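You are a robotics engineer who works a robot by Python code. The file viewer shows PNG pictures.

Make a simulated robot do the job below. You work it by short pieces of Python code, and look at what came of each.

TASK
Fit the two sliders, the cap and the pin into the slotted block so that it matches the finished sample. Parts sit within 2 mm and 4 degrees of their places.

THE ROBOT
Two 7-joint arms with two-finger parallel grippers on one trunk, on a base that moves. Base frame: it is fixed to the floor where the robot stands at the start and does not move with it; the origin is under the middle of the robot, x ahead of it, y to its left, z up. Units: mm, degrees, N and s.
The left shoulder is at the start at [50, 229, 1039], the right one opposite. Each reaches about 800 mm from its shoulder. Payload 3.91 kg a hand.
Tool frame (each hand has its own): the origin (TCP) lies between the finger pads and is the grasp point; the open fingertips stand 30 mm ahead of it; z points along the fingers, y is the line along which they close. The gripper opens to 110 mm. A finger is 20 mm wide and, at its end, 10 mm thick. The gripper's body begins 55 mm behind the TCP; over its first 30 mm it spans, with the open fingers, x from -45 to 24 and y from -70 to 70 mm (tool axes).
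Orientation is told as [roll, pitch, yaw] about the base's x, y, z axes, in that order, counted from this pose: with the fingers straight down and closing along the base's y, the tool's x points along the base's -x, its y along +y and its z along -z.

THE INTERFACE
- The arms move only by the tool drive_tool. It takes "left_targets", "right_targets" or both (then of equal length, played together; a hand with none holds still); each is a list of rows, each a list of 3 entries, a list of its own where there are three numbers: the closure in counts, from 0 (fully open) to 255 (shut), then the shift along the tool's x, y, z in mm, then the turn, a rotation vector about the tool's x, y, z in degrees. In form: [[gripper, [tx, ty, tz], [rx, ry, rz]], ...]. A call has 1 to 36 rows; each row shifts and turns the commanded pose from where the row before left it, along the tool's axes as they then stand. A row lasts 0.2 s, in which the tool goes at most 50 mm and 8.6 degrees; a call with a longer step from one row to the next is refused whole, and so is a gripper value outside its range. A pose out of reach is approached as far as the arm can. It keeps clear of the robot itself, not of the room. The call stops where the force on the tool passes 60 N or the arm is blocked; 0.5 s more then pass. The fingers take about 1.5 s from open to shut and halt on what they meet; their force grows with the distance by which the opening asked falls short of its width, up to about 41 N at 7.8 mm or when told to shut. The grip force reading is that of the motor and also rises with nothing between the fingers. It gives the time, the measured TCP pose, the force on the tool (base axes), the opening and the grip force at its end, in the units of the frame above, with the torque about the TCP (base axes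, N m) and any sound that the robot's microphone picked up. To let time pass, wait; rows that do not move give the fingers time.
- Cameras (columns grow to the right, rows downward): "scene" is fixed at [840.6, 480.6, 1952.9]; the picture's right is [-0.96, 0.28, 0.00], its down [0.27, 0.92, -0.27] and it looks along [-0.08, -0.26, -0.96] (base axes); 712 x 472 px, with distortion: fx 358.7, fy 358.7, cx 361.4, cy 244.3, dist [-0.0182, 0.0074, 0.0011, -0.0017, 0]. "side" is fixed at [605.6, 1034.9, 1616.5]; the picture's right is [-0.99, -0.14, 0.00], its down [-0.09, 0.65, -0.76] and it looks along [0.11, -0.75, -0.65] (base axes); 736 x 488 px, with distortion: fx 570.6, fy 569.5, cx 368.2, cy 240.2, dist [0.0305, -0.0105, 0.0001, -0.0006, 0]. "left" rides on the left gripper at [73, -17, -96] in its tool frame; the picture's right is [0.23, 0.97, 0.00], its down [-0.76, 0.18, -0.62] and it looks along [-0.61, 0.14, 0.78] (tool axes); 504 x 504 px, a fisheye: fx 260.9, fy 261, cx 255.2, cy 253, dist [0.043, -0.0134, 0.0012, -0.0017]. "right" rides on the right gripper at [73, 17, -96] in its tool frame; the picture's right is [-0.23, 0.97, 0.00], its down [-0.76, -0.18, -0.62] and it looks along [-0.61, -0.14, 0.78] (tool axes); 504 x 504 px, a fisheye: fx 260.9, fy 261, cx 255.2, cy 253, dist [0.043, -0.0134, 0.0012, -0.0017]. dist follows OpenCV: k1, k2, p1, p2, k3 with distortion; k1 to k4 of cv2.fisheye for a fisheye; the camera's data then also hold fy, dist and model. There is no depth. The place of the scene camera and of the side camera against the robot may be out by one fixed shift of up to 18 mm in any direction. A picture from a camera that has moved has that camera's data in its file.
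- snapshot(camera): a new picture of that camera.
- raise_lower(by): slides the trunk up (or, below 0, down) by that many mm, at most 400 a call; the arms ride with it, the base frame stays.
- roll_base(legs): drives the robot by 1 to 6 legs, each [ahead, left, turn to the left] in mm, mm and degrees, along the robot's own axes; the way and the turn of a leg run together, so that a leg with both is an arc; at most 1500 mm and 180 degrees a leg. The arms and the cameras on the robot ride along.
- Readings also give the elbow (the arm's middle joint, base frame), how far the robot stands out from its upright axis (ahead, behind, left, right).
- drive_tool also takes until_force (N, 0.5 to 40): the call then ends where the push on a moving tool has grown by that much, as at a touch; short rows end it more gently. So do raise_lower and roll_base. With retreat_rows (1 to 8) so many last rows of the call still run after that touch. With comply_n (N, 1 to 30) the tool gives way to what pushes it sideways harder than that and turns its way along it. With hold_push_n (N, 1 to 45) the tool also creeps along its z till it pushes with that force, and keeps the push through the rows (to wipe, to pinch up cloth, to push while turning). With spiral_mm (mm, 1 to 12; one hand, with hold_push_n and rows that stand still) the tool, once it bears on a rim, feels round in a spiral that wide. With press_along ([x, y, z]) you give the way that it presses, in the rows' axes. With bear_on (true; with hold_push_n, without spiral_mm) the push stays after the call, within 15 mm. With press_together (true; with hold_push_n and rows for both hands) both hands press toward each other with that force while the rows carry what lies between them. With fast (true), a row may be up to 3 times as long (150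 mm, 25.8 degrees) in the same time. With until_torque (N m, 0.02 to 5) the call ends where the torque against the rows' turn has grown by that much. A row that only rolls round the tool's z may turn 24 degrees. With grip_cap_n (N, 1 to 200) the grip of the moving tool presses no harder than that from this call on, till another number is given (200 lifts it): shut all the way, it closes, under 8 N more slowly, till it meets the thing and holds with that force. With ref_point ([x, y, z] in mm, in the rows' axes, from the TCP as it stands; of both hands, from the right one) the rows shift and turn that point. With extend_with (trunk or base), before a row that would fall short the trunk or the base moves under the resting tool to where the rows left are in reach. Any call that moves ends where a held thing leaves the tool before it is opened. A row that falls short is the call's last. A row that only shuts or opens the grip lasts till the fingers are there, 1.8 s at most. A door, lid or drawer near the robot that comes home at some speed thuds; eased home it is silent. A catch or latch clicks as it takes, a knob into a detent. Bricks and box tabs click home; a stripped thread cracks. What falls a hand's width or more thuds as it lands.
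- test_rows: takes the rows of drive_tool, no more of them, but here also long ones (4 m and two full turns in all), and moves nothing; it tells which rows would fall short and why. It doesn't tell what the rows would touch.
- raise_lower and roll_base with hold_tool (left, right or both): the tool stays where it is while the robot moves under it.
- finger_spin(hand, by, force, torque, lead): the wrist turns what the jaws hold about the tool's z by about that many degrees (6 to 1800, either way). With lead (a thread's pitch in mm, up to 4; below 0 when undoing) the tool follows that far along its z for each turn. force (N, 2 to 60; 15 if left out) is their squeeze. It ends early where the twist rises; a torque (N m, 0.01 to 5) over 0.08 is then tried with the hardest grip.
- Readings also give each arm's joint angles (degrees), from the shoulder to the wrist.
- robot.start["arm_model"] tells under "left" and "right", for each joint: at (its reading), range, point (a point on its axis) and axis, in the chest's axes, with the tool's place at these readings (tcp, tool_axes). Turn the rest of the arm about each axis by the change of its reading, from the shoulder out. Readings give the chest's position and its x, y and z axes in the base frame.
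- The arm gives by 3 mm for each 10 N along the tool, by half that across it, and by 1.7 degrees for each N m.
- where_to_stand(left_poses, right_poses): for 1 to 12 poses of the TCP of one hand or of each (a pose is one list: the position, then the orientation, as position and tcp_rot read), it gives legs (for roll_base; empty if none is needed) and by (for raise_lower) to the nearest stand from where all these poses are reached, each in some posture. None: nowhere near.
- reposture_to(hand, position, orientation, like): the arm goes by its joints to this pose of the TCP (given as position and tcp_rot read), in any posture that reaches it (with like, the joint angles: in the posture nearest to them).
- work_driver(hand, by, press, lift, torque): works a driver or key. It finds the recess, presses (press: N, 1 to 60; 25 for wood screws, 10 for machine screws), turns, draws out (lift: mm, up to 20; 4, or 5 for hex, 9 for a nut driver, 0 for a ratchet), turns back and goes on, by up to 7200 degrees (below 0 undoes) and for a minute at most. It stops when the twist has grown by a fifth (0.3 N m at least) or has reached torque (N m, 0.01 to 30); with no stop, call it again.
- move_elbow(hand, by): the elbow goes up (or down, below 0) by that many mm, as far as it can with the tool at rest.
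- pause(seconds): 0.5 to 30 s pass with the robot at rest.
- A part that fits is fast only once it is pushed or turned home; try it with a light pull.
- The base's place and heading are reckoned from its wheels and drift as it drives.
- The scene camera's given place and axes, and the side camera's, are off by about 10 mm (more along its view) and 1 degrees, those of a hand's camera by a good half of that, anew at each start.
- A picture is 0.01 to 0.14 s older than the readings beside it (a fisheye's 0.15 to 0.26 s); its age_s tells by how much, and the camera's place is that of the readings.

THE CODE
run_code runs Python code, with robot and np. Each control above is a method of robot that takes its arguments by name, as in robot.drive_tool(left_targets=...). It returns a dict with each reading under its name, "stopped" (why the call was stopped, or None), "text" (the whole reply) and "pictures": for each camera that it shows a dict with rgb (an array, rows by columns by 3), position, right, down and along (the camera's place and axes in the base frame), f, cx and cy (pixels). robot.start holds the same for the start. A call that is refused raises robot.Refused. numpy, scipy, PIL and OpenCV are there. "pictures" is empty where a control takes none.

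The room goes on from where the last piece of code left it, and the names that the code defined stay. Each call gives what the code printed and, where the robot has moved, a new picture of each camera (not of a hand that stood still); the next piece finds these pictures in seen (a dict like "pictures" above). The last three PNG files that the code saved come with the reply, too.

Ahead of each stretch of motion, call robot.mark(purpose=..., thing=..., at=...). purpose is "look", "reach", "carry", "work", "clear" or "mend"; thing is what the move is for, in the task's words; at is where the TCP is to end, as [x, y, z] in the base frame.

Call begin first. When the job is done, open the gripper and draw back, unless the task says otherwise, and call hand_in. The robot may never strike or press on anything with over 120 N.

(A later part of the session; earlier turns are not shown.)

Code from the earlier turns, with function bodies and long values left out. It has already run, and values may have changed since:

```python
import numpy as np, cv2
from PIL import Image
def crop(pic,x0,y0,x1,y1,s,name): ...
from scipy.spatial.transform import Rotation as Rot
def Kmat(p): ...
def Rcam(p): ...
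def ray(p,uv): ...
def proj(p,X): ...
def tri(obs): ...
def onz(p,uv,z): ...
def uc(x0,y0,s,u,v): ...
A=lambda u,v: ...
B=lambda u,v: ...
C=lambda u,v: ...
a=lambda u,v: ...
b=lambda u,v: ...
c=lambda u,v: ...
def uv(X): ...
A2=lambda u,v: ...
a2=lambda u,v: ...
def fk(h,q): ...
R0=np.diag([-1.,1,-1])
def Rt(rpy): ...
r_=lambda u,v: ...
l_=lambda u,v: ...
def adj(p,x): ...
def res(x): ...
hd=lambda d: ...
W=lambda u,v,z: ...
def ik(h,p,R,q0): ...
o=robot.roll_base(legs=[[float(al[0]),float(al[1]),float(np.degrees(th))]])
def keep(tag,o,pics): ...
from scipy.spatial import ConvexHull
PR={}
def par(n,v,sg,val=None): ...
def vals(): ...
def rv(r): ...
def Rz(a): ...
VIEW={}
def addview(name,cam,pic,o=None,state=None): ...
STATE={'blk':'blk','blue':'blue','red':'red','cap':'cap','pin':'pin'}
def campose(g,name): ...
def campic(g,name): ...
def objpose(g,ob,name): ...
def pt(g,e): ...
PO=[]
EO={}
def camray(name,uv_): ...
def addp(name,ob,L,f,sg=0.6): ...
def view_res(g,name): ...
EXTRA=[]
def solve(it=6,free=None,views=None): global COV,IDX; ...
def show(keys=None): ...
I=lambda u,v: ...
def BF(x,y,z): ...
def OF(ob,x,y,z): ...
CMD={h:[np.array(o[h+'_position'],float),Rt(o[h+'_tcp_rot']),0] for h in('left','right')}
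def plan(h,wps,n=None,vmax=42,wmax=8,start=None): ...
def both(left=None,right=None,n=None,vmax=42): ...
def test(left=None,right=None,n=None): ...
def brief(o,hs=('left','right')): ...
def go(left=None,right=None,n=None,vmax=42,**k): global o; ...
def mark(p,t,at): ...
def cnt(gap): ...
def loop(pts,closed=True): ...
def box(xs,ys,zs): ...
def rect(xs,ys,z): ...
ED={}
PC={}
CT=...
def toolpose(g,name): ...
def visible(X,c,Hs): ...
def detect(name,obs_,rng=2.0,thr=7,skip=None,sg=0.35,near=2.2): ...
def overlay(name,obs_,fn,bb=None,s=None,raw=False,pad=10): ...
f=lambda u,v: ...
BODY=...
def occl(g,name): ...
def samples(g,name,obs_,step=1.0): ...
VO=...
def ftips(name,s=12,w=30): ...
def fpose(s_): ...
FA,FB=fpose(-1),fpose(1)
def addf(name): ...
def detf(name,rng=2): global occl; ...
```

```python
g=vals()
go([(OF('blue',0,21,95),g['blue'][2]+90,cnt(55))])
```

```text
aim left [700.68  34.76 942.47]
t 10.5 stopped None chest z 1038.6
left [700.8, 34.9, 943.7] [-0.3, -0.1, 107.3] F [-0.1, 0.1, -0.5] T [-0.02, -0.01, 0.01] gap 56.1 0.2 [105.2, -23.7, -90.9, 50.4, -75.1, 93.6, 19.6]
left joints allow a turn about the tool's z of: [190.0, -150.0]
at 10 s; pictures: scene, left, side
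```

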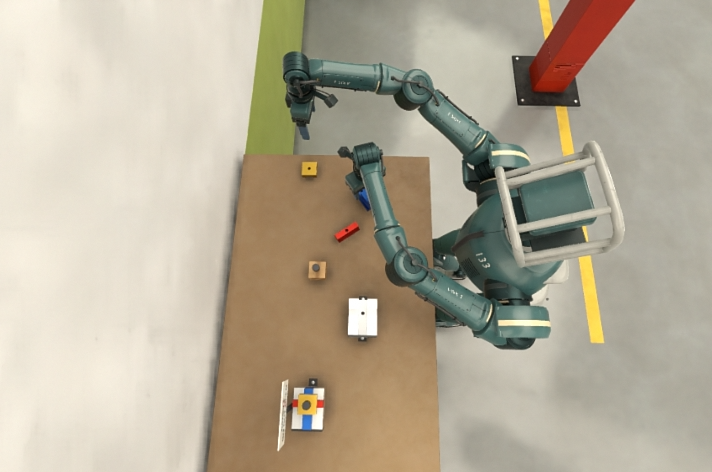

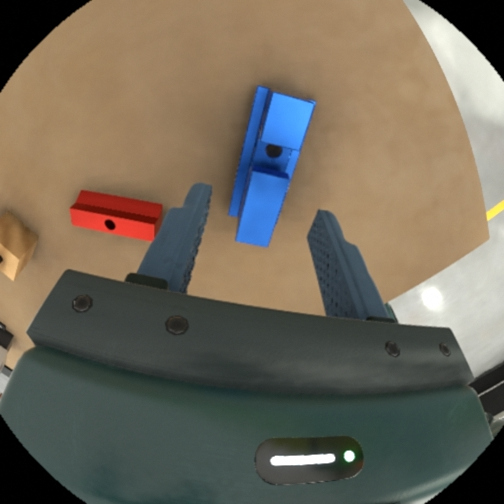

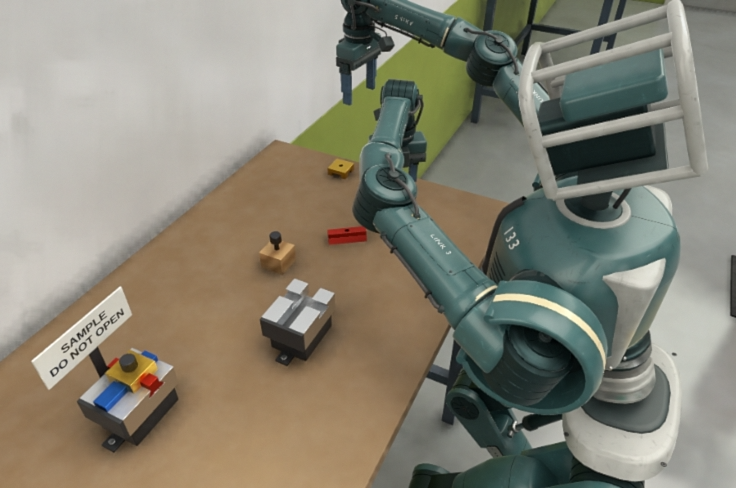

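```python
keep('m2',o,seen);addview('L3','left',seen['left'],o);addf('L3')
overlay('L3',['blue'],'a.png',raw=True)
for k in range(2):
    detect('L3',['blue','red'],rng=2.5-k);detf('L3');print(solve(3))
show()
overlay('L3',['blue'],'b.png',raw=True);overlay('L3',['red'],'c.png',raw=True)
def tp(name):
    R,t=toolpose(vals(),name);return t,Rot.from_matrix(R@R0.T).as_euler('xyz',degrees=True)
for n in ['L1','L2','L3','R1','R2']:print(n,tp(n),VIEW[n]['o'][VIEW[n]['cam']+'_position'])
```

```text
a.png L3 [213, 75, 321, 256] 4
{'sc0': (130, 0.3), 'sd0': (404, 0.45), 'L1': (566, 0.54), 'R1': (576, 0.61), 'L2': (477, 0.48), 'R2': (187, 0.35), 'L3': (471, 1.29)}
{'sc0': (130, 0.3), 'sd0': (404, 0.46), 'L1': (566, 0.54), 'R1': (576, 0.61), 'L2': (477, 0.48), 'R2': (187, 0.36), 'L3': (456, 1.02)}
blk [820.2  392.02 -18.28] [0.38 0.37 0.07]
blue [707.    14.22  17.35] [0.36 0.36 0.1 ]
red [792.01 127.68  16.72] [0.39 0.33 0.15]
cap [ 849.62 -118.62  -17.23] [0.52 0.57 0.24]
pin [913.34 226.65 -18.33] [0.49 0.38 0.2 ]
scene [-0.97 -5.22 -3.83 -0.06 -0.49 -0.86] [7.17 4.84 3.78 0.28 0.39 0.09]
side [14.46 -1.32  6.78 -0.37  0.22 -0.11] [1.38 1.27 2.03 0.08 0.09 0.07]
left [-4.    2.44  6.12  0.17  0.34 -0.4 ] [0.3  0.31 0.41 0.08 0.07 0.04]
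right [-2.52  1.13  9.52  0.47  0.44 -0.41] [0.37 0.36 0.4  0.11 0.09 0.04]
n_L1 [-0.1  -0.27 -0.02 -0.05 -0.11  0.01] [0.35 0.36 0.34 0.05 0.06 0.05]
n_R1 [0.36 0.16 0.05 0.05 0.   0.06] [0.34 0.34 0.3  0.06 0.07 0.06]
n_L2 [-0.16  0.26 -0.4   0.09  0.02 -0.  ] [0.32 0.32 0.31 0.07 0.06 0.06]
n_R2 [ 0.16 -0.26  0.24 -0.05 -0.03 -0.01] [0.35 0.37 0.39 0.07 0.07 0.08]
tl [-0.18  0.12] [0.26 0.25]
tr [-0.28  0.08] [0.27 0.27]
n_L3 [-0.27  0.13  0.12 -0.17 -0.15 -0.07] [0.33 0.34 0.32 0.07 0.07 0.07]
zt 846.90(0.63)  a 40.17(0.07)  y0 -38.15(0.10)  y1 62.50(0.15)  sw 11.97(0.04)  dw 8.83(0.05)  D 32.32(0.16)  tw 19.37(0.71)  th 11.39(0.31)  dd 12.19(0.32)  db 15.00(3.00)  bh 80.79(0.40)  by0 -38.39(0.14)  by1 61.90(0.16)  bw 11.55(0.07)  bH 40.00(0.30)  bf 20.05(0.11)  bfh 6.61(0.44)  nw 8.73(0.07)  nz 20.00(3.00)  nb 15.00(3.00)  rl 39.43(0.22)  rw 8.86(0.07)  rH 20.68(0.24)  rb 15.95(0.17)  rd 10.88(0.28)  cs 24.26(0.09)  cH 17.54(0.48)  c1 12.50(3.00)  c2 10.00(3.00)  ch 8.56(0.68)  pr 10.00(3.00)  pz 74.67(0.75)  ph 16.00(3.00)  hs 25.15(0.07)  hh 39.54(0.44)  fw 9.70(0.08)  ft 30.00(0.10)  go 0.51(0.13)  g_L1 109.94(0.12)  g_L2 78.97(0.10)  g_R1 109.81(0.12)  g_R2 85.42(0.10)  g_L3 56.32(0.11)  
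b.png L3 [214, 75, 321, 256] 4
c.png L3 [58, 179, 167, 247] 7
L1 (array([ 712.82,  417.02, 1206.74]), array([ -0.08,   0.09, -17.89])) [713.3, 418.3, 1206.2]
L2 (array([774.44, 303.66, 996.93]), array([ 0.2 ,  0.02, 71.49])) [775.8, 303.0, 996.1]
L3 (array([700.54,  33.96, 943.43]), array([ -0.41,   0.21, 107.16])) [700.8, 34.9, 943.7]
R1 (array([ 726.87,  141.56, 1173.99]), array([ -0.01,   0.05, -18.02])) [726.5, 141.2, 1176.7]
R2 (array([ 809.95, -171.39, 1057.03]), array([  0.1 ,  -0.01, -25.11])) [811.2, -173.0, 1057.9]
at 10 s; pictures: a.png, b.png, c.png
```

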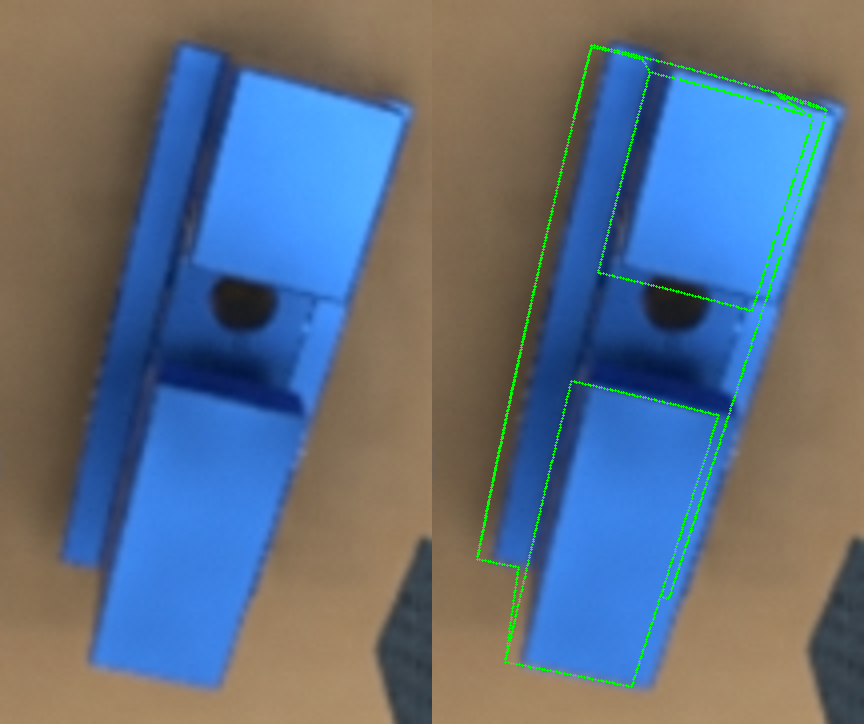

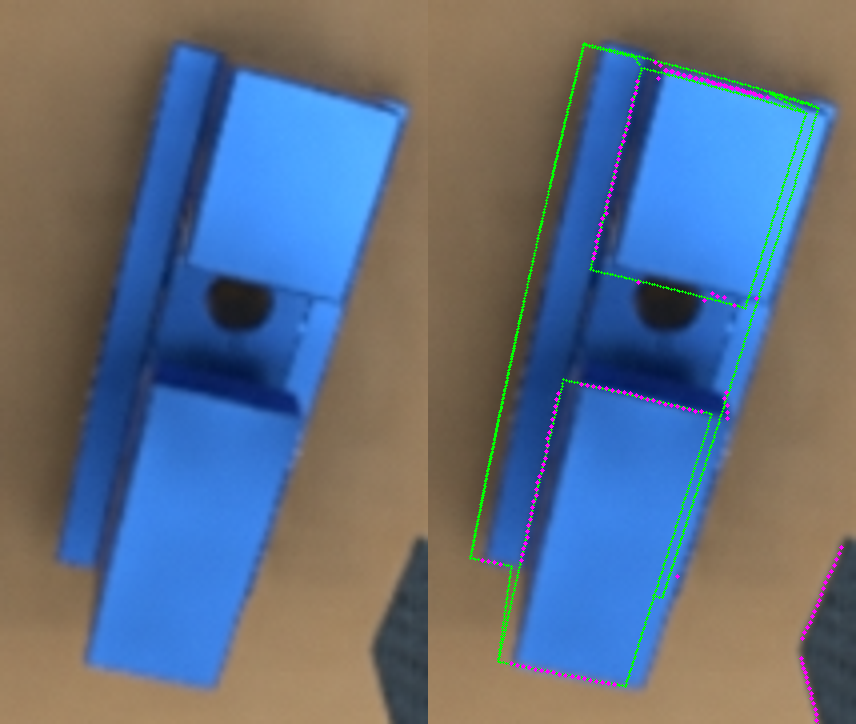

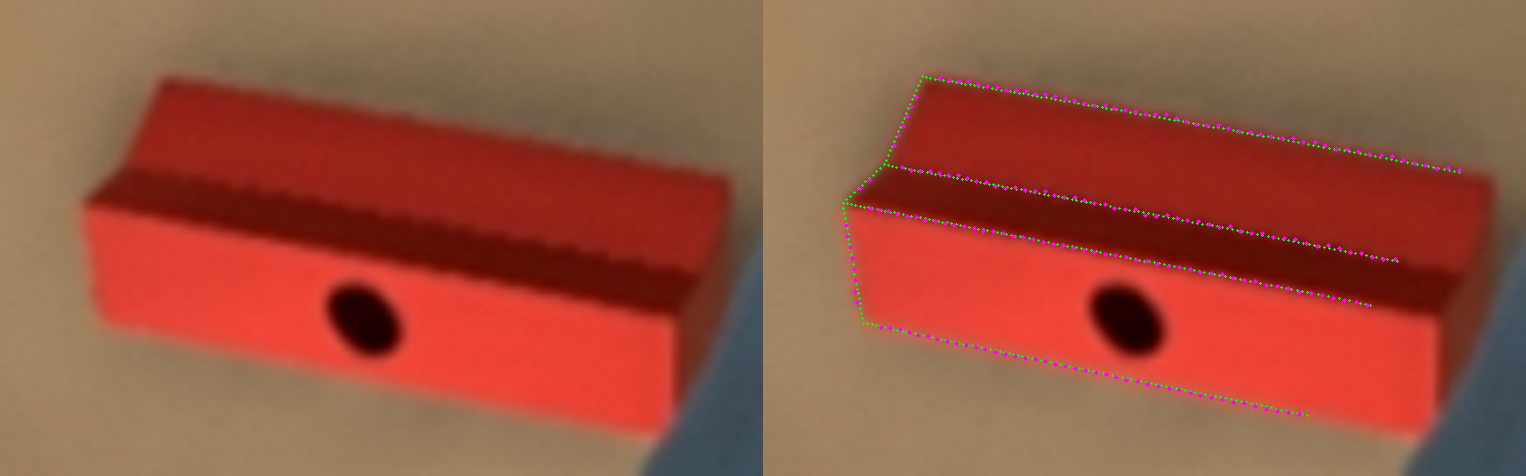

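```python
f=lambda u,v:uc(213,75,4,u,v)
addp('L3','blue',{'bw,by0,bH':(242,68),'bw,-nw,bH':(193,263),'bw,nw,bH':(161,384),'-bw,nw,bH':(305,416),'bw,by1,bH':(91,661),'-bw,by1,bH':(220,689),'bf,by1,bfh':(61,561),'bf,by0,bfh':(180,42)},f,1)
addp('L3','red',{'0,0,rH':(364,320)},lambda u,v:uc(58,179,7,u,v),.25)
addp('L3','red',{'-rl,-rw,rH':(676,318),'-rl,-rb,0':(733,180)},lambda u,v:uc(58,179,7,u,v),.5)
EO['L3']=[e for e in EO['L3'] if e[0]!='blue']
for k in PR:
    if k.startswith('n_'):PR[k][2]=np.array([.8,.8,.8,.2,.2,.2])
print(solve(4))
for k in range(2):
    detect('L3',['blue','red'],rng=1.5);print(solve(3))
show()
overlay('L3',['blue'],'b.png',raw=True,s=7)
for n in ['L1','L2','L3','R1','R2']:print(n,tp(n),VIEW[n]['o'][VIEW[n]['cam']+'_position'])
```

```text
{'sc0': (130, 0.3), 'sd0': (404, 0.45), 'L1': (566, 0.52), 'R1': (576, 0.59), 'L2': (477, 0.48), 'R2': (187, 0.35), 'L3': (336, 0.38)}
{'sc0': (130, 0.3), 'sd0': (404, 0.45), 'L1': (566, 0.53), 'R1': (576, 0.61), 'L2': (477, 0.48), 'R2': (187, 0.35), 'L3': (521, 0.45)}
{'sc0': (130, 0.3), 'sd0': (404, 0.45), 'L1': (566, 0.54), 'R1': (576, 0.62), 'L2': (477, 0.48), 'R2': (187, 0.35), 'L3': (520, 0.41)}
blk [819.86 391.11 -18.34] [0.65 0.64 0.11]
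blue [706.13  13.39  17.32] [0.57 0.6  0.12]
red [791.66 127.07  16.56] [0.59 0.53 0.17]
cap [ 848.65 -119.87  -17.28] [0.81 0.94 0.28]
pin [912.66 225.69 -18.42] [0.74 0.6  0.22]
scene [-1.82 -4.54 -3.64 -0.15 -0.52 -0.93] [7.29 5.   4.05 0.29 0.39 0.12]
side [14.75 -1.6   7.44 -0.38  0.2  -0.19] [1.8  1.94 2.34 0.08 0.09 0.1 ]
left [-4.56  1.87  5.44 -0.03  0.46 -0.43] [0.34 0.36 0.47 0.12 0.09 0.05]
right [-2.55  0.92  8.92  0.43  0.36 -0.39] [0.42 0.41 0.44 0.15 0.12 0.05]
n_L1 [-0.41 -0.38  0.17 -0.12 -0.03 -0.18] [0.65 0.67 0.62 0.09 0.12 0.09]
n_R1 [ 0.2  -0.3   0.39  0.06  0.01  0.03] [0.61 0.59 0.51 0.1  0.13 0.11]
n_L2 [-1.12 -0.19 -0.14  0.01 -0.06 -0.12] [0.58 0.56 0.54 0.13 0.11 0.11]
n_R2 [-0.06 -0.67  0.77 -0.17  0.03 -0.05] [0.7  0.72 0.74 0.17 0.15 0.19]
tl [-0.01 -0.15] [0.28 0.28]
tr [-0.05 -0.1 ] [0.29 0.29]
n_L3 [ 1.36  1.61 -1.2  -0.18  0.06 -0.1 ] [0.58 0.61 0.56 0.15 0.12 0.12]
zt 847.75(0.94)  a 40.19(0.10)  y0 -38.21(0.12)  y1 62.46(0.19)  sw 11.98(0.05)  dw 8.84(0.05)  D 32.25(0.18)  tw 19.36(0.71)  th 11.34(0.31)  dd 12.20(0.32)  db 15.00(3.00)  bh 80.60(0.47)  by0 -37.71(0.14)  by1 62.11(0.19)  bw 11.49(0.05)  bH 40.12(0.31)  bf 19.77(0.11)  bfh 6.81(0.47)  nw 9.31(0.05)  nz 20.00(3.00)  nb 15.00(3.00)  rl 39.67(0.16)  rw 8.81(0.07)  rH 20.66(0.25)  rb 15.74(0.18)  rd 10.97(0.29)  cs 24.27(0.11)  cH 17.39(0.56)  c1 12.50(3.00)  c2 10.00(3.00)  ch 8.42(0.73)  pr 10.00(3.00)  pz 74.65(0.76)  ph 16.00(3.00)  hs 25.11(0.09)  hh 39.59(0.47)  fw 9.69(0.08)  ft 30.00(0.10)  go 0.67(0.14)  g_L1 110.02(0.13)  g_L2 78.96(0.10)  g_R1 109.86(0.12)  g_R2 85.40(0.11)  g_L3 56.24(0.11)  
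b.png L3 [217, 75, 325, 256] 7
L1 (array([ 712.36,  416.55, 1206.85]), array([ -0.17,   0.14, -18.07])) [713.3, 418.3, 1206.2]
L2 (array([773.77, 303.07, 997.09]), array([ 0.1 ,  0.07, 71.38])) [775.8, 303.0, 996.1]
L3 (array([701.87,  35.44, 942.23]), array([ -0.2 ,   0.16, 107.12])) [700.8, 34.9, 943.7]
R1 (array([ 726.67,  141.08, 1174.32]), array([  0.  ,   0.06, -18.06])) [726.5, 141.2, 1176.7]
R2 (array([ 809.6 , -172.04, 1057.59]), array([ -0.04,  -0.01, -25.14])) [811.2, -173.0, 1057.9]
at 10 s; pictures: b.png
```

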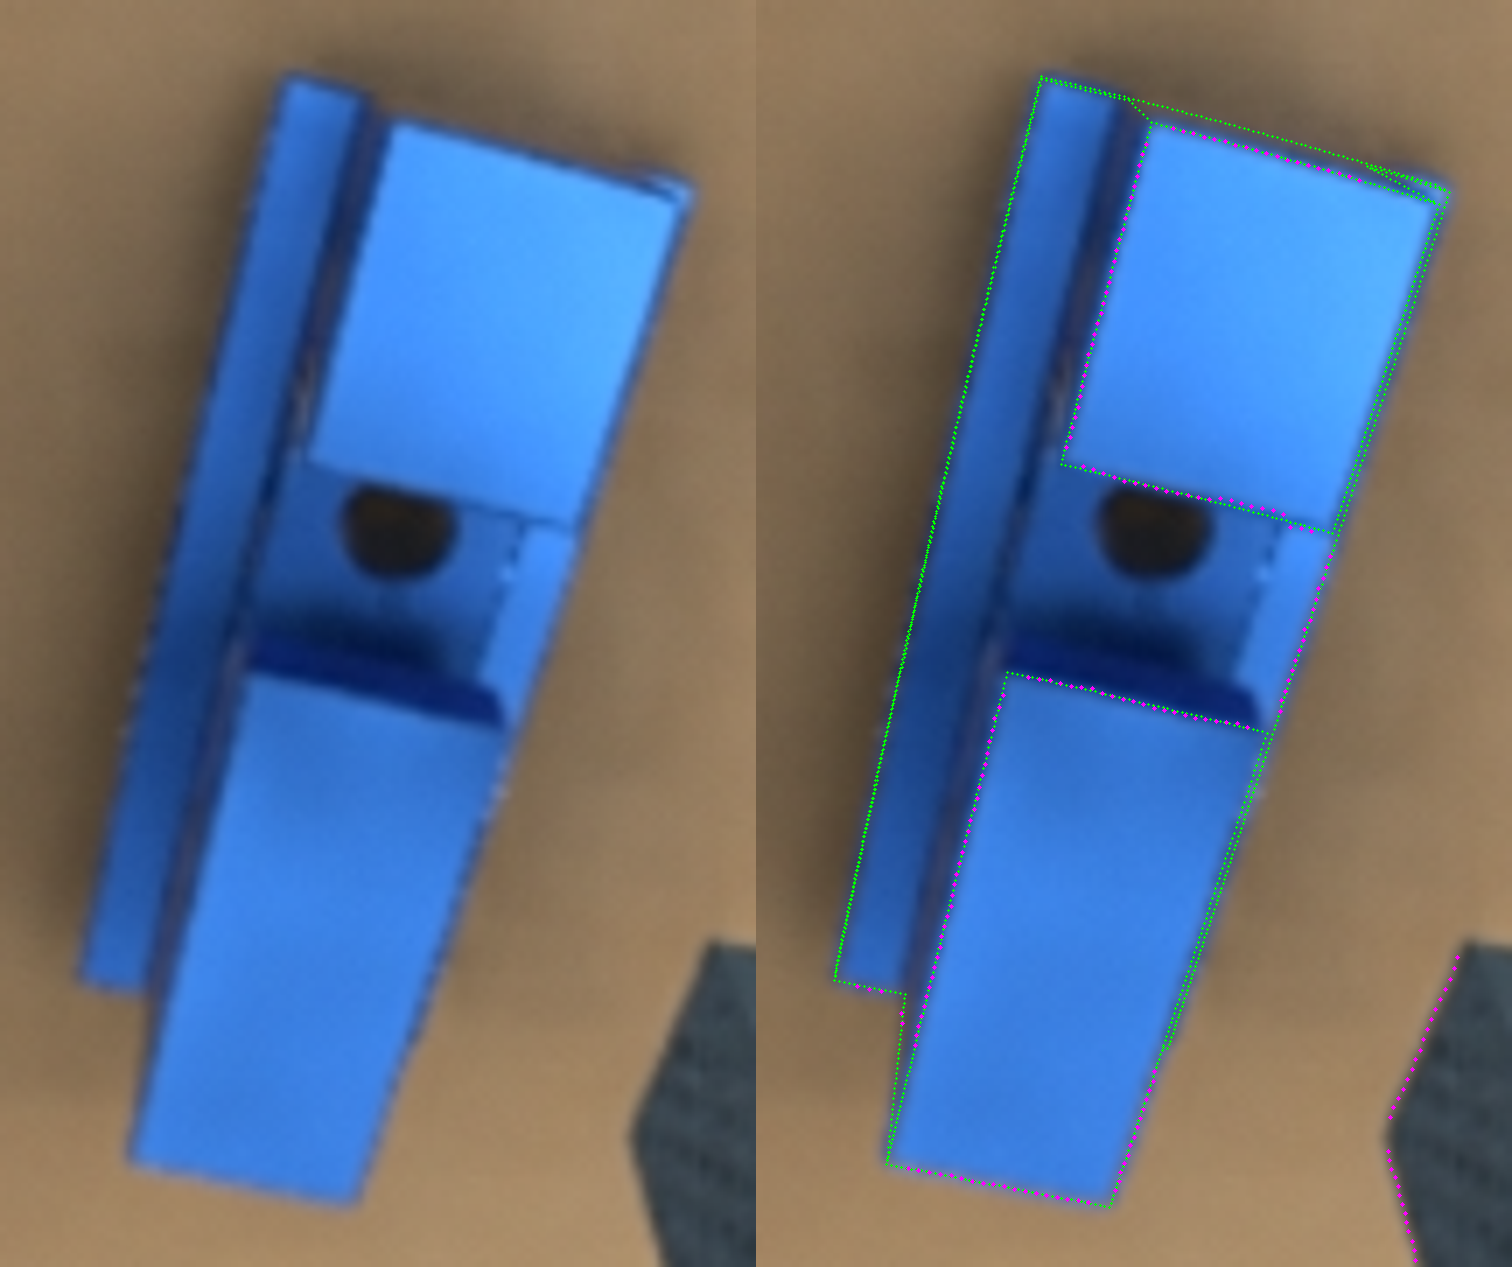

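```python
par('th2',10,3);par('Dh',32,3)
PO[:]=[(n,ob,('0,0,-Dh' if e=='0,0,-D' else e),d,sg) for n,ob,e,d,sg in PO]
ED['blk']+=[('sw,18,th2-D','sw,y1-5,th2-D')]
for n in['L1','sd0']:detect(n,['blk'])
solve(3);show(['th','th2','D','Dh','bH','bfh','zt','bh'])
def corr(name):
    h=VIEW[name]['cam'];t,e=tp(name);c=VIEW[name].setdefault('cmd',[CMD[h][0].copy(),CMD[h][1].copy()])
    return c[0]-t,Rot.from_matrix(c[1]@R0.T).as_euler('xyz',degrees=True)-e
dp,de=corr('L3');print(dp,de)
g=vals();tg=OF('blue',0,21,63.7)+dp;yw=g['blue'][2]+90+de[2]
mark('reach','blue slider',tg)
kw,end=both([(tg,yw,cnt(34))],n=4)
kw['left_targets']+=[[255,[0,0,0],[0,0,0]]]
o=robot.drive_tool(**kw);CMD['left']=[end['left'][0],end['left'][1],255];print(tg);brief(o,['left'])
```

```text
th 11.31(0.31)  th2 11.08(0.37)  D 32.21(0.19)  Dh 32.39(0.32)  bH 40.12(0.31)  bfh 6.81(0.47)  zt 847.75(0.94)  bh 80.59(0.47)  
[-1.18 -0.67  0.24] [ 0.2  -0.16  0.18]
[698.68  32.77 911.69]
t 12.2 stopped None chest z 1039.0
left [700.8, 32.8, 911.9] [0.2, 0.2, 107.7] F [-0.1, -0.7, -1.1] T [0.0, -0.08, 0.02] gap 23.3 40.9 [98.5, -23.3, -88.2, 52.2, -82.9, 93.3, 21.7]
left joints allow a turn about the tool's z of: [190.0, -150.0]
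at 12 s; pictures: scene, left, side
```

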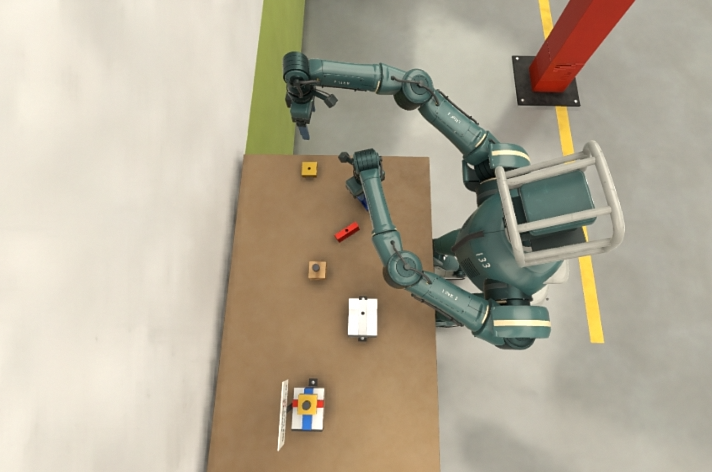

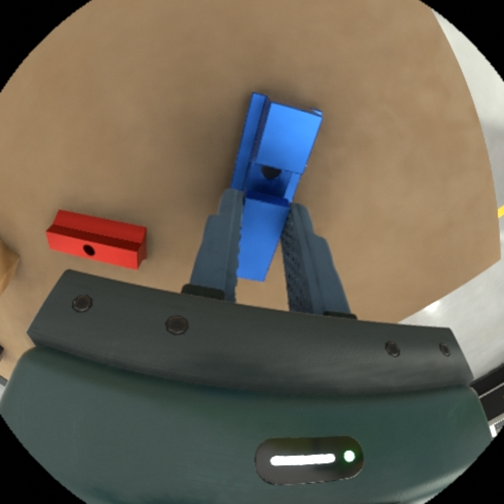

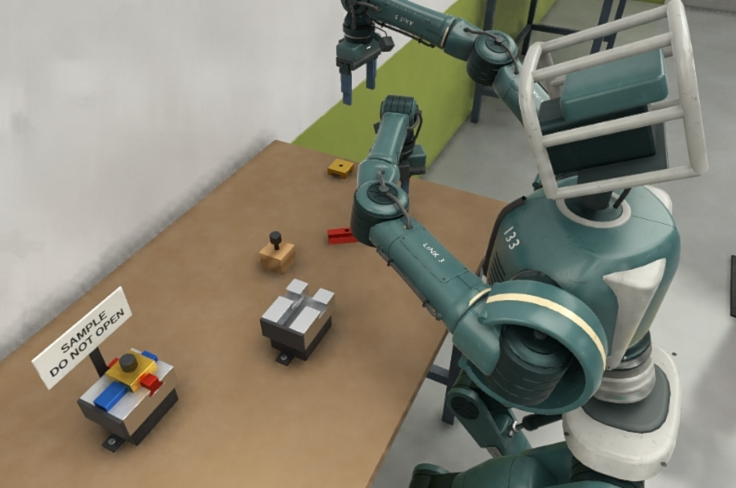

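```python
keep('m3',o,seen)
def held(pn,Rn,hand='left'):
    def f(g,name):
        R,t=toolpose(g,VIEW[name].get('with',name) if VIEW[name]['cam']!=hand else name);x=g[pn];return R@rv(x[3:])@Rn,t+R@x[:3]
    return f
RB=np.array([[0,-1,0],[-1,0,0],[0,0,-1.]])
par('hb',[21,0,63.7,0,0,0],[2,.5,2,.4,.4,.4])
def newview(name,h,pics=None):
    addview(name,h,(pics or seen)[h],o);addf(name);VIEW[name]['cmd']=[CMD[h][0].copy(),CMD[h][1].copy()]
    t,e=tp(name);m=(np.array(o[h+'_position'])-t)/2
    PR['n_'+name][1][:3]=m;PR['n_'+name][0][:3]=m;PR['n_'+name][2]=np.array([.65,.65,.65,.17,.17,.17])
for n in['L1','L2','L3','R1','R2']:
    t,e=tp(n);t=t-PR['n_'+n][0][:3];PR['n_'+n][1][:3]=(np.array(VIEW[n]['o'][VIEW[n]['cam']+'_position'])-t)/2;PR['n_'+n][2]=np.array([.65,.65,.65,.17,.17,.17])
STATE['blue']=held('hb',RB)
newview('L4','left')
overlay('L4',['blue'],'a.png',raw=True,s=6);overlay('L4',['red'],'b.png',raw=True)
```

```text
a.png L4 [221, 78, 332, 287] 6
b.png L4 [35, 196, 156, 276] 6
at 12 s; pictures: a.png, b.png
```

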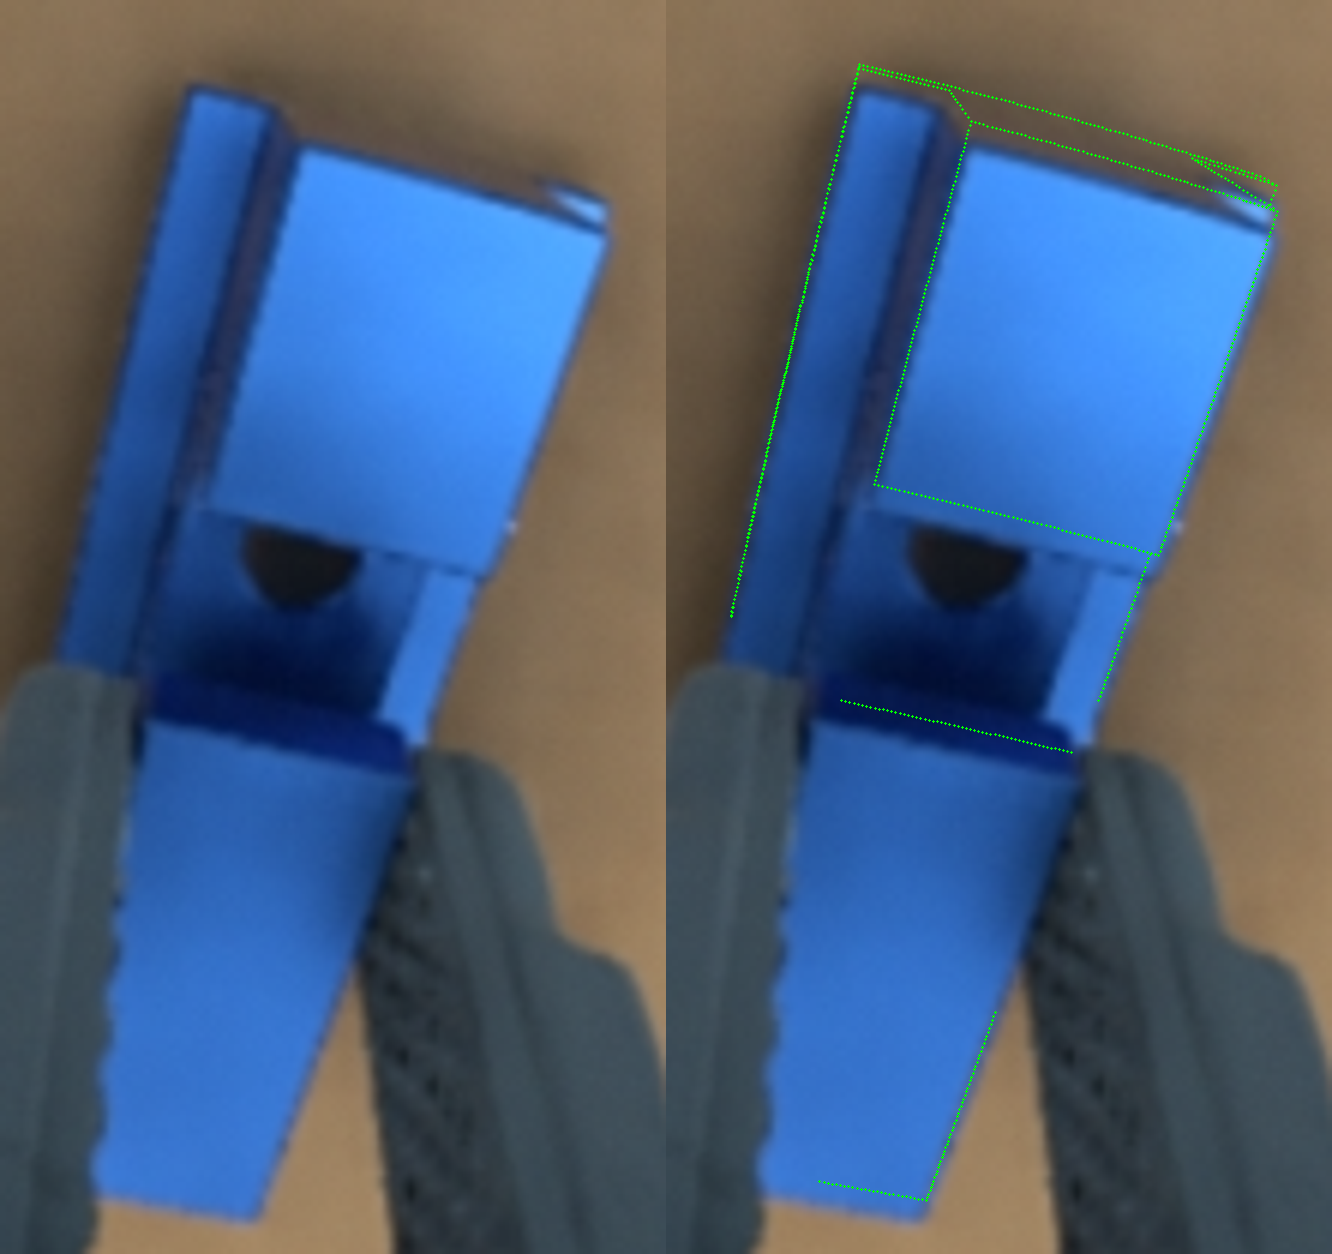

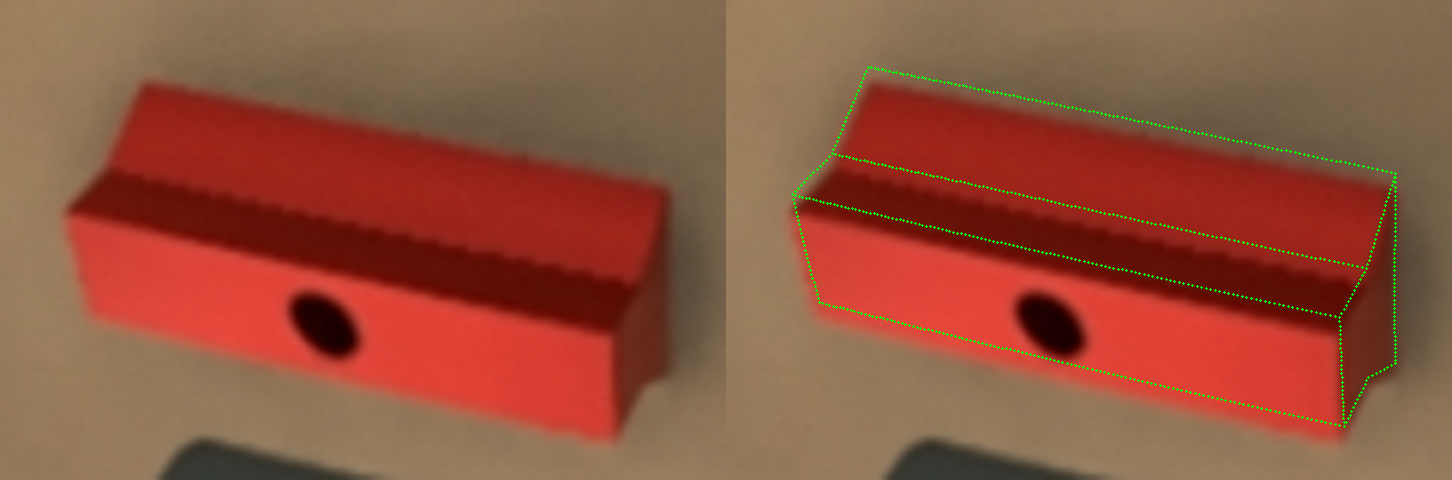

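```python
f=lambda u,v:uc(221,78,6,u,v)
addp('L4','blue',{'bw,by0,bH':(303,147),'-bw,by0,bH':(611,237),'bw,nw,bH':(147,717),'-bw,nw,bH':(413,776),'-bw,by1,bH':(257,1222),'bf,by0,bfh':(192,85),'-bf,by0,bfh':(611,203)},f,1)
addp('L4','red',{'0,0,rH':(324,325)},lambda u,v:uc(35,196,6,u,v),.3)
def on_table(ob,name):
    def f(g):
        R,t=objpose(g,ob,name);return np.array([(t[2]-g['zt'])/.1,R[0,2]/.002,R[1,2]/.002])
    return f
EXTRA.append(on_table('blue','L4'))
EXTRA.append(lambda g:(Rz(g['blue'][2]).T@(objpose(g,'blue','L4')[1]-objpose(g,'blue','L3')[1]))[1]/.15)
solve(3)
for k in range(2):
    detect('L4',['blue','red'],rng=1.5);print(solve(3))
show()
overlay('L4',['blue'],'a.png',raw=True,s=6)
print(tp('L4'),corr('L4'))
```

```text
{'sc0': (130, 0.31), 'sd0': (411, 0.46), 'L1': (578, 0.55), 'R1': (576, 0.63), 'L2': (477, 0.48), 'R2': (187, 0.36), 'L3': (520, 0.4), 'L4': (511, 0.49), 'x0': (3, 0.41), 'x1': (1, 0.16)}
{'sc0': (130, 0.31), 'sd0': (411, 0.46), 'L1': (578, 0.55), 'R1': (576, 0.63), 'L2': (477, 0.48), 'R2': (187, 0.36), 'L3': (520, 0.4), 'L4': (511, 0.5), 'x0': (3, 0.4), 'x1': (1, 0.21)}
blk [820.09 391.22 -18.34] [0.54 0.51 0.09]
blue [706.21  13.5   17.35] [0.45 0.45 0.11]
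red [791.72 127.29  16.57] [0.46 0.41 0.13]
cap [ 848.67 -119.99  -17.28] [0.66 0.78 0.27]
pin [912.72 225.82 -18.43] [0.61 0.51 0.21]
scene [-0.95 -3.35 -3.12 -0.21 -0.48 -0.95] [7.26 4.93 3.91 0.29 0.39 0.11]
side [15.35 -0.82  7.7  -0.42  0.21 -0.22] [1.65 1.6  2.2  0.08 0.09 0.09]
left [-4.49  1.92  5.23  0.01  0.43 -0.42] [0.3  0.34 0.43 0.1  0.08 0.04]
right [-2.46  0.9   8.83  0.43  0.33 -0.39] [0.41 0.4  0.42 0.14 0.12 0.05]
n_L1 [ 0.03  0.18  0.39 -0.16 -0.07 -0.18] [0.54 0.55 0.52 0.08 0.11 0.08]
n_R1 [ 0.3  -0.14  1.07  0.05 -0.01  0.02] [0.52 0.5  0.43 0.09 0.11 0.1 ]
n_L2 [-0.78 -0.1   0.18  0.08 -0.04 -0.08] [0.47 0.46 0.44 0.11 0.1  0.09]
n_R2 [ 0.52 -1.19  1.11 -0.1   0.09 -0.02] [0.57 0.59 0.62 0.14 0.13 0.16]
tl [ 0.06 -0.19] [0.27 0.24]
tr [-0.02 -0.06] [0.28 0.28]
n_L3 [ 1.23  1.66 -0.74 -0.05  0.07 -0.09] [0.44 0.44 0.41 0.12 0.1  0.09]
hb [19.18  0.03 62.89  0.12 -0.45  0.08] [0.34 0.26 0.52 0.12 0.13 0.09]
n_L4 [ 0.98 -0.12 -0.92 -0.1  -0.09 -0.04] [0.47 0.45 0.42 0.11 0.1  0.11]
zt 848.38(0.69)  a 40.19(0.09)  y0 -38.23(0.11)  y1 62.45(0.17)  sw 11.98(0.04)  dw 8.84(0.05)  D 32.19(0.19)  tw 19.37(0.71)  th 11.30(0.31)  dd 12.16(0.33)  db 15.00(3.00)  bh 80.54(0.42)  by0 -37.56(0.11)  by1 62.17(0.16)  bw 11.40(0.04)  bH 40.56(0.27)  bf 19.72(0.10)  bfh 7.11(0.44)  nw 9.34(0.04)  nz 20.00(3.00)  nb 15.00(3.00)  rl 39.57(0.11)  rw 8.78(0.05)  rH 21.15(0.18)  rb 15.55(0.14)  rd 11.30(0.21)  cs 24.22(0.10)  cH 17.63(0.54)  c1 12.50(3.00)  c2 10.00(3.00)  ch 8.63(0.72)  pr 10.00(3.00)  pz 74.77(0.75)  ph 16.00(3.00)  hs 25.08(0.08)  hh 39.76(0.45)  fw 9.70(0.08)  ft 30.00(0.10)  go 0.71(0.13)  g_L1 110.06(0.13)  g_L2 78.97(0.10)  g_R1 109.85(0.12)  g_R2 85.38(0.11)  g_L3 56.23(0.11)  th2 11.07(0.37)  Dh 32.38(0.32)  g_L4 23.30(0.15)  
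a.png L4 [221, 82, 331, 291] 6
(array([700.67,  32.39, 911.15]), array([  0.04,   0.42, 107.7 ])) (array([-1.99,  0.38,  0.54]), array([-0.04, -0.42, -0.2 ]))
at 12 s; pictures: a.png
```

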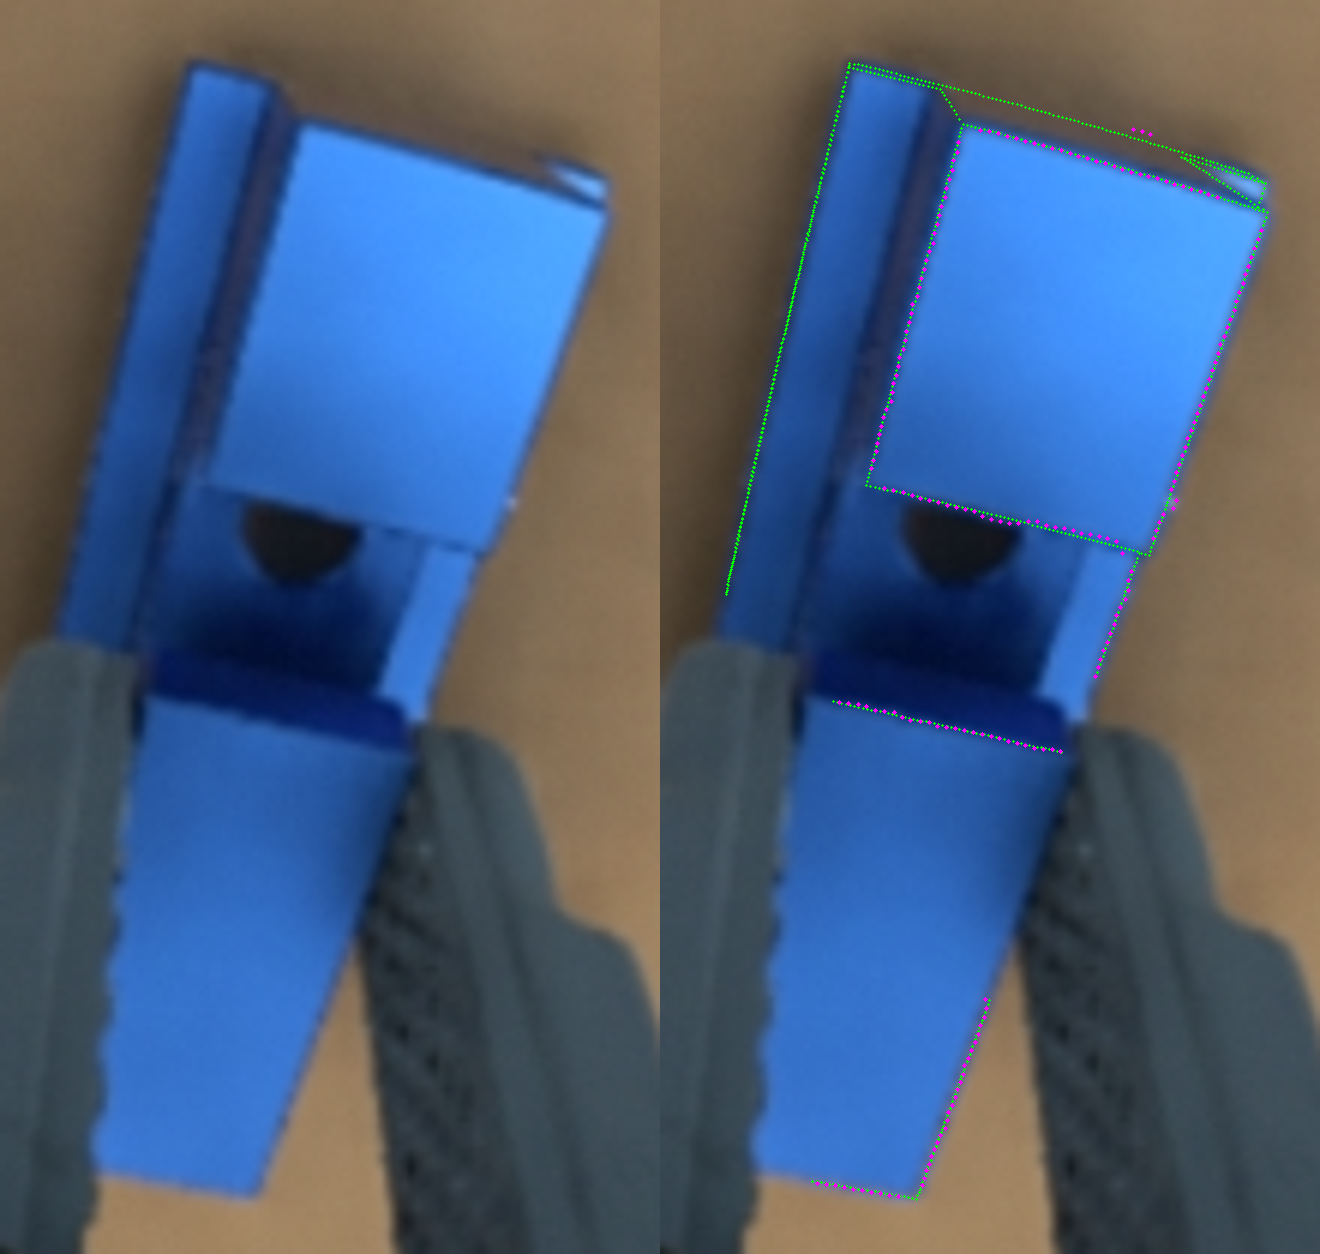

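```python
def sync(name):
    h=VIEW[name]['cam'];R,t=toolpose(vals(),name);CMD[h]=[t,R,CMD[h][2]]
def tool_for(pn,Rn,pos,Robj=None):
    g=vals();Rb,tb=objpose(g,'blk',None);Ro=Rb if Robj is None else Robj;x=g[pn]
    R=Ro@(rv(x[3:])@Rn).T;return Rb@np.array(pos,float)+tb-R@x[:3],Rot.from_matrix(R@R0.T).as_euler('xyz',degrees=True)
sync('L4');g=vals()
p,e=tool_for('hb',RB,[0,g['y0']-g['by1']-10,-g['D']+1.7]);print(p,e)
p0=CMD['left'][0]
mark('carry','blue slider',p)
go([(p0+np.array([3,14,32]),[0,.3,105.5]),(p-Rz(g['blk'][2])@np.array([0,55,0]),e+np.array([0,0,2])),(p,e)],vmax=32)
```

```text
[791.66 305.05 961.17] [ 0.12  0.45 71.74]
aim left [791.66 305.05 961.17]
t 15.2 stopped None chest z 1039.0
left [792.6, 304.6, 963.2] [0.2, 0.3, 71.5] F [1.1, -0.3, -2.8] T [0.0, 0.0, 0.01] gap 23.2 40.5 [98.8, 30.0, -79.6, 102.9, -78.7, 102.3, -15.6]
left joints allow a turn about the tool's z of: [150.0, -190.0]
at 15 s; pictures: scene, left, side
```

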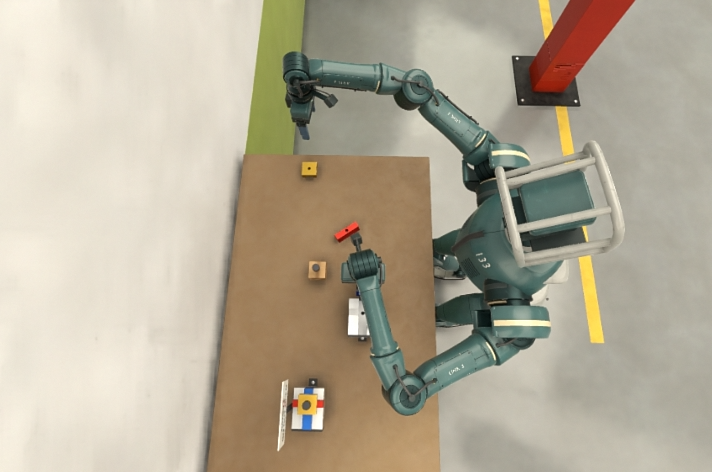

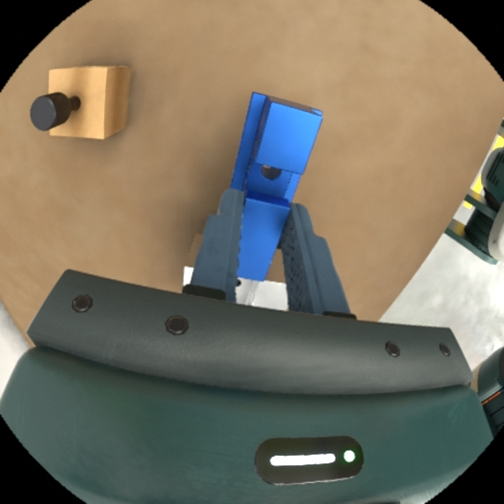

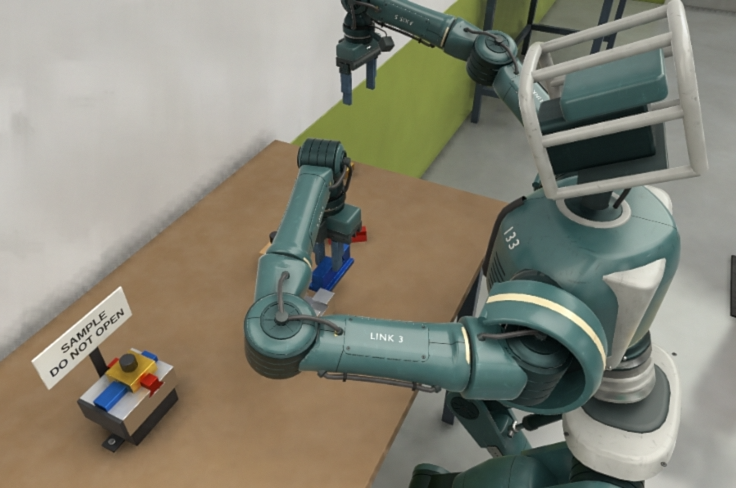

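```python
keep('m4',o,seen)
par('hb2',PR['hb'][0],[.3,.2,.3,.3,.8,.2]);STATE['blue']=held('hb2',RB)
newview('L5','left');addview('sd5','side',seen['side']);VIEW['sd5']['with']='L5'
overlay('L5',['blk','blue'],'a.png',bb=[170,220,310,320],raw=True,s=6)
overlay('sd5',['blk','blue'],'b.png',bb=[295,235,365,325],raw=True,s=11)
overlay('L5',['pin','blue'],'c.png',bb=[20,55,335,215],s=5)
```

```text
a.png L5 [170, 220, 310, 320] 6
b.png sd5 [295, 235, 365, 325] 11
c.png L5 [20, 55, 335, 215] 5
at 15 s; pictures: a.png, b.png, c.png
```

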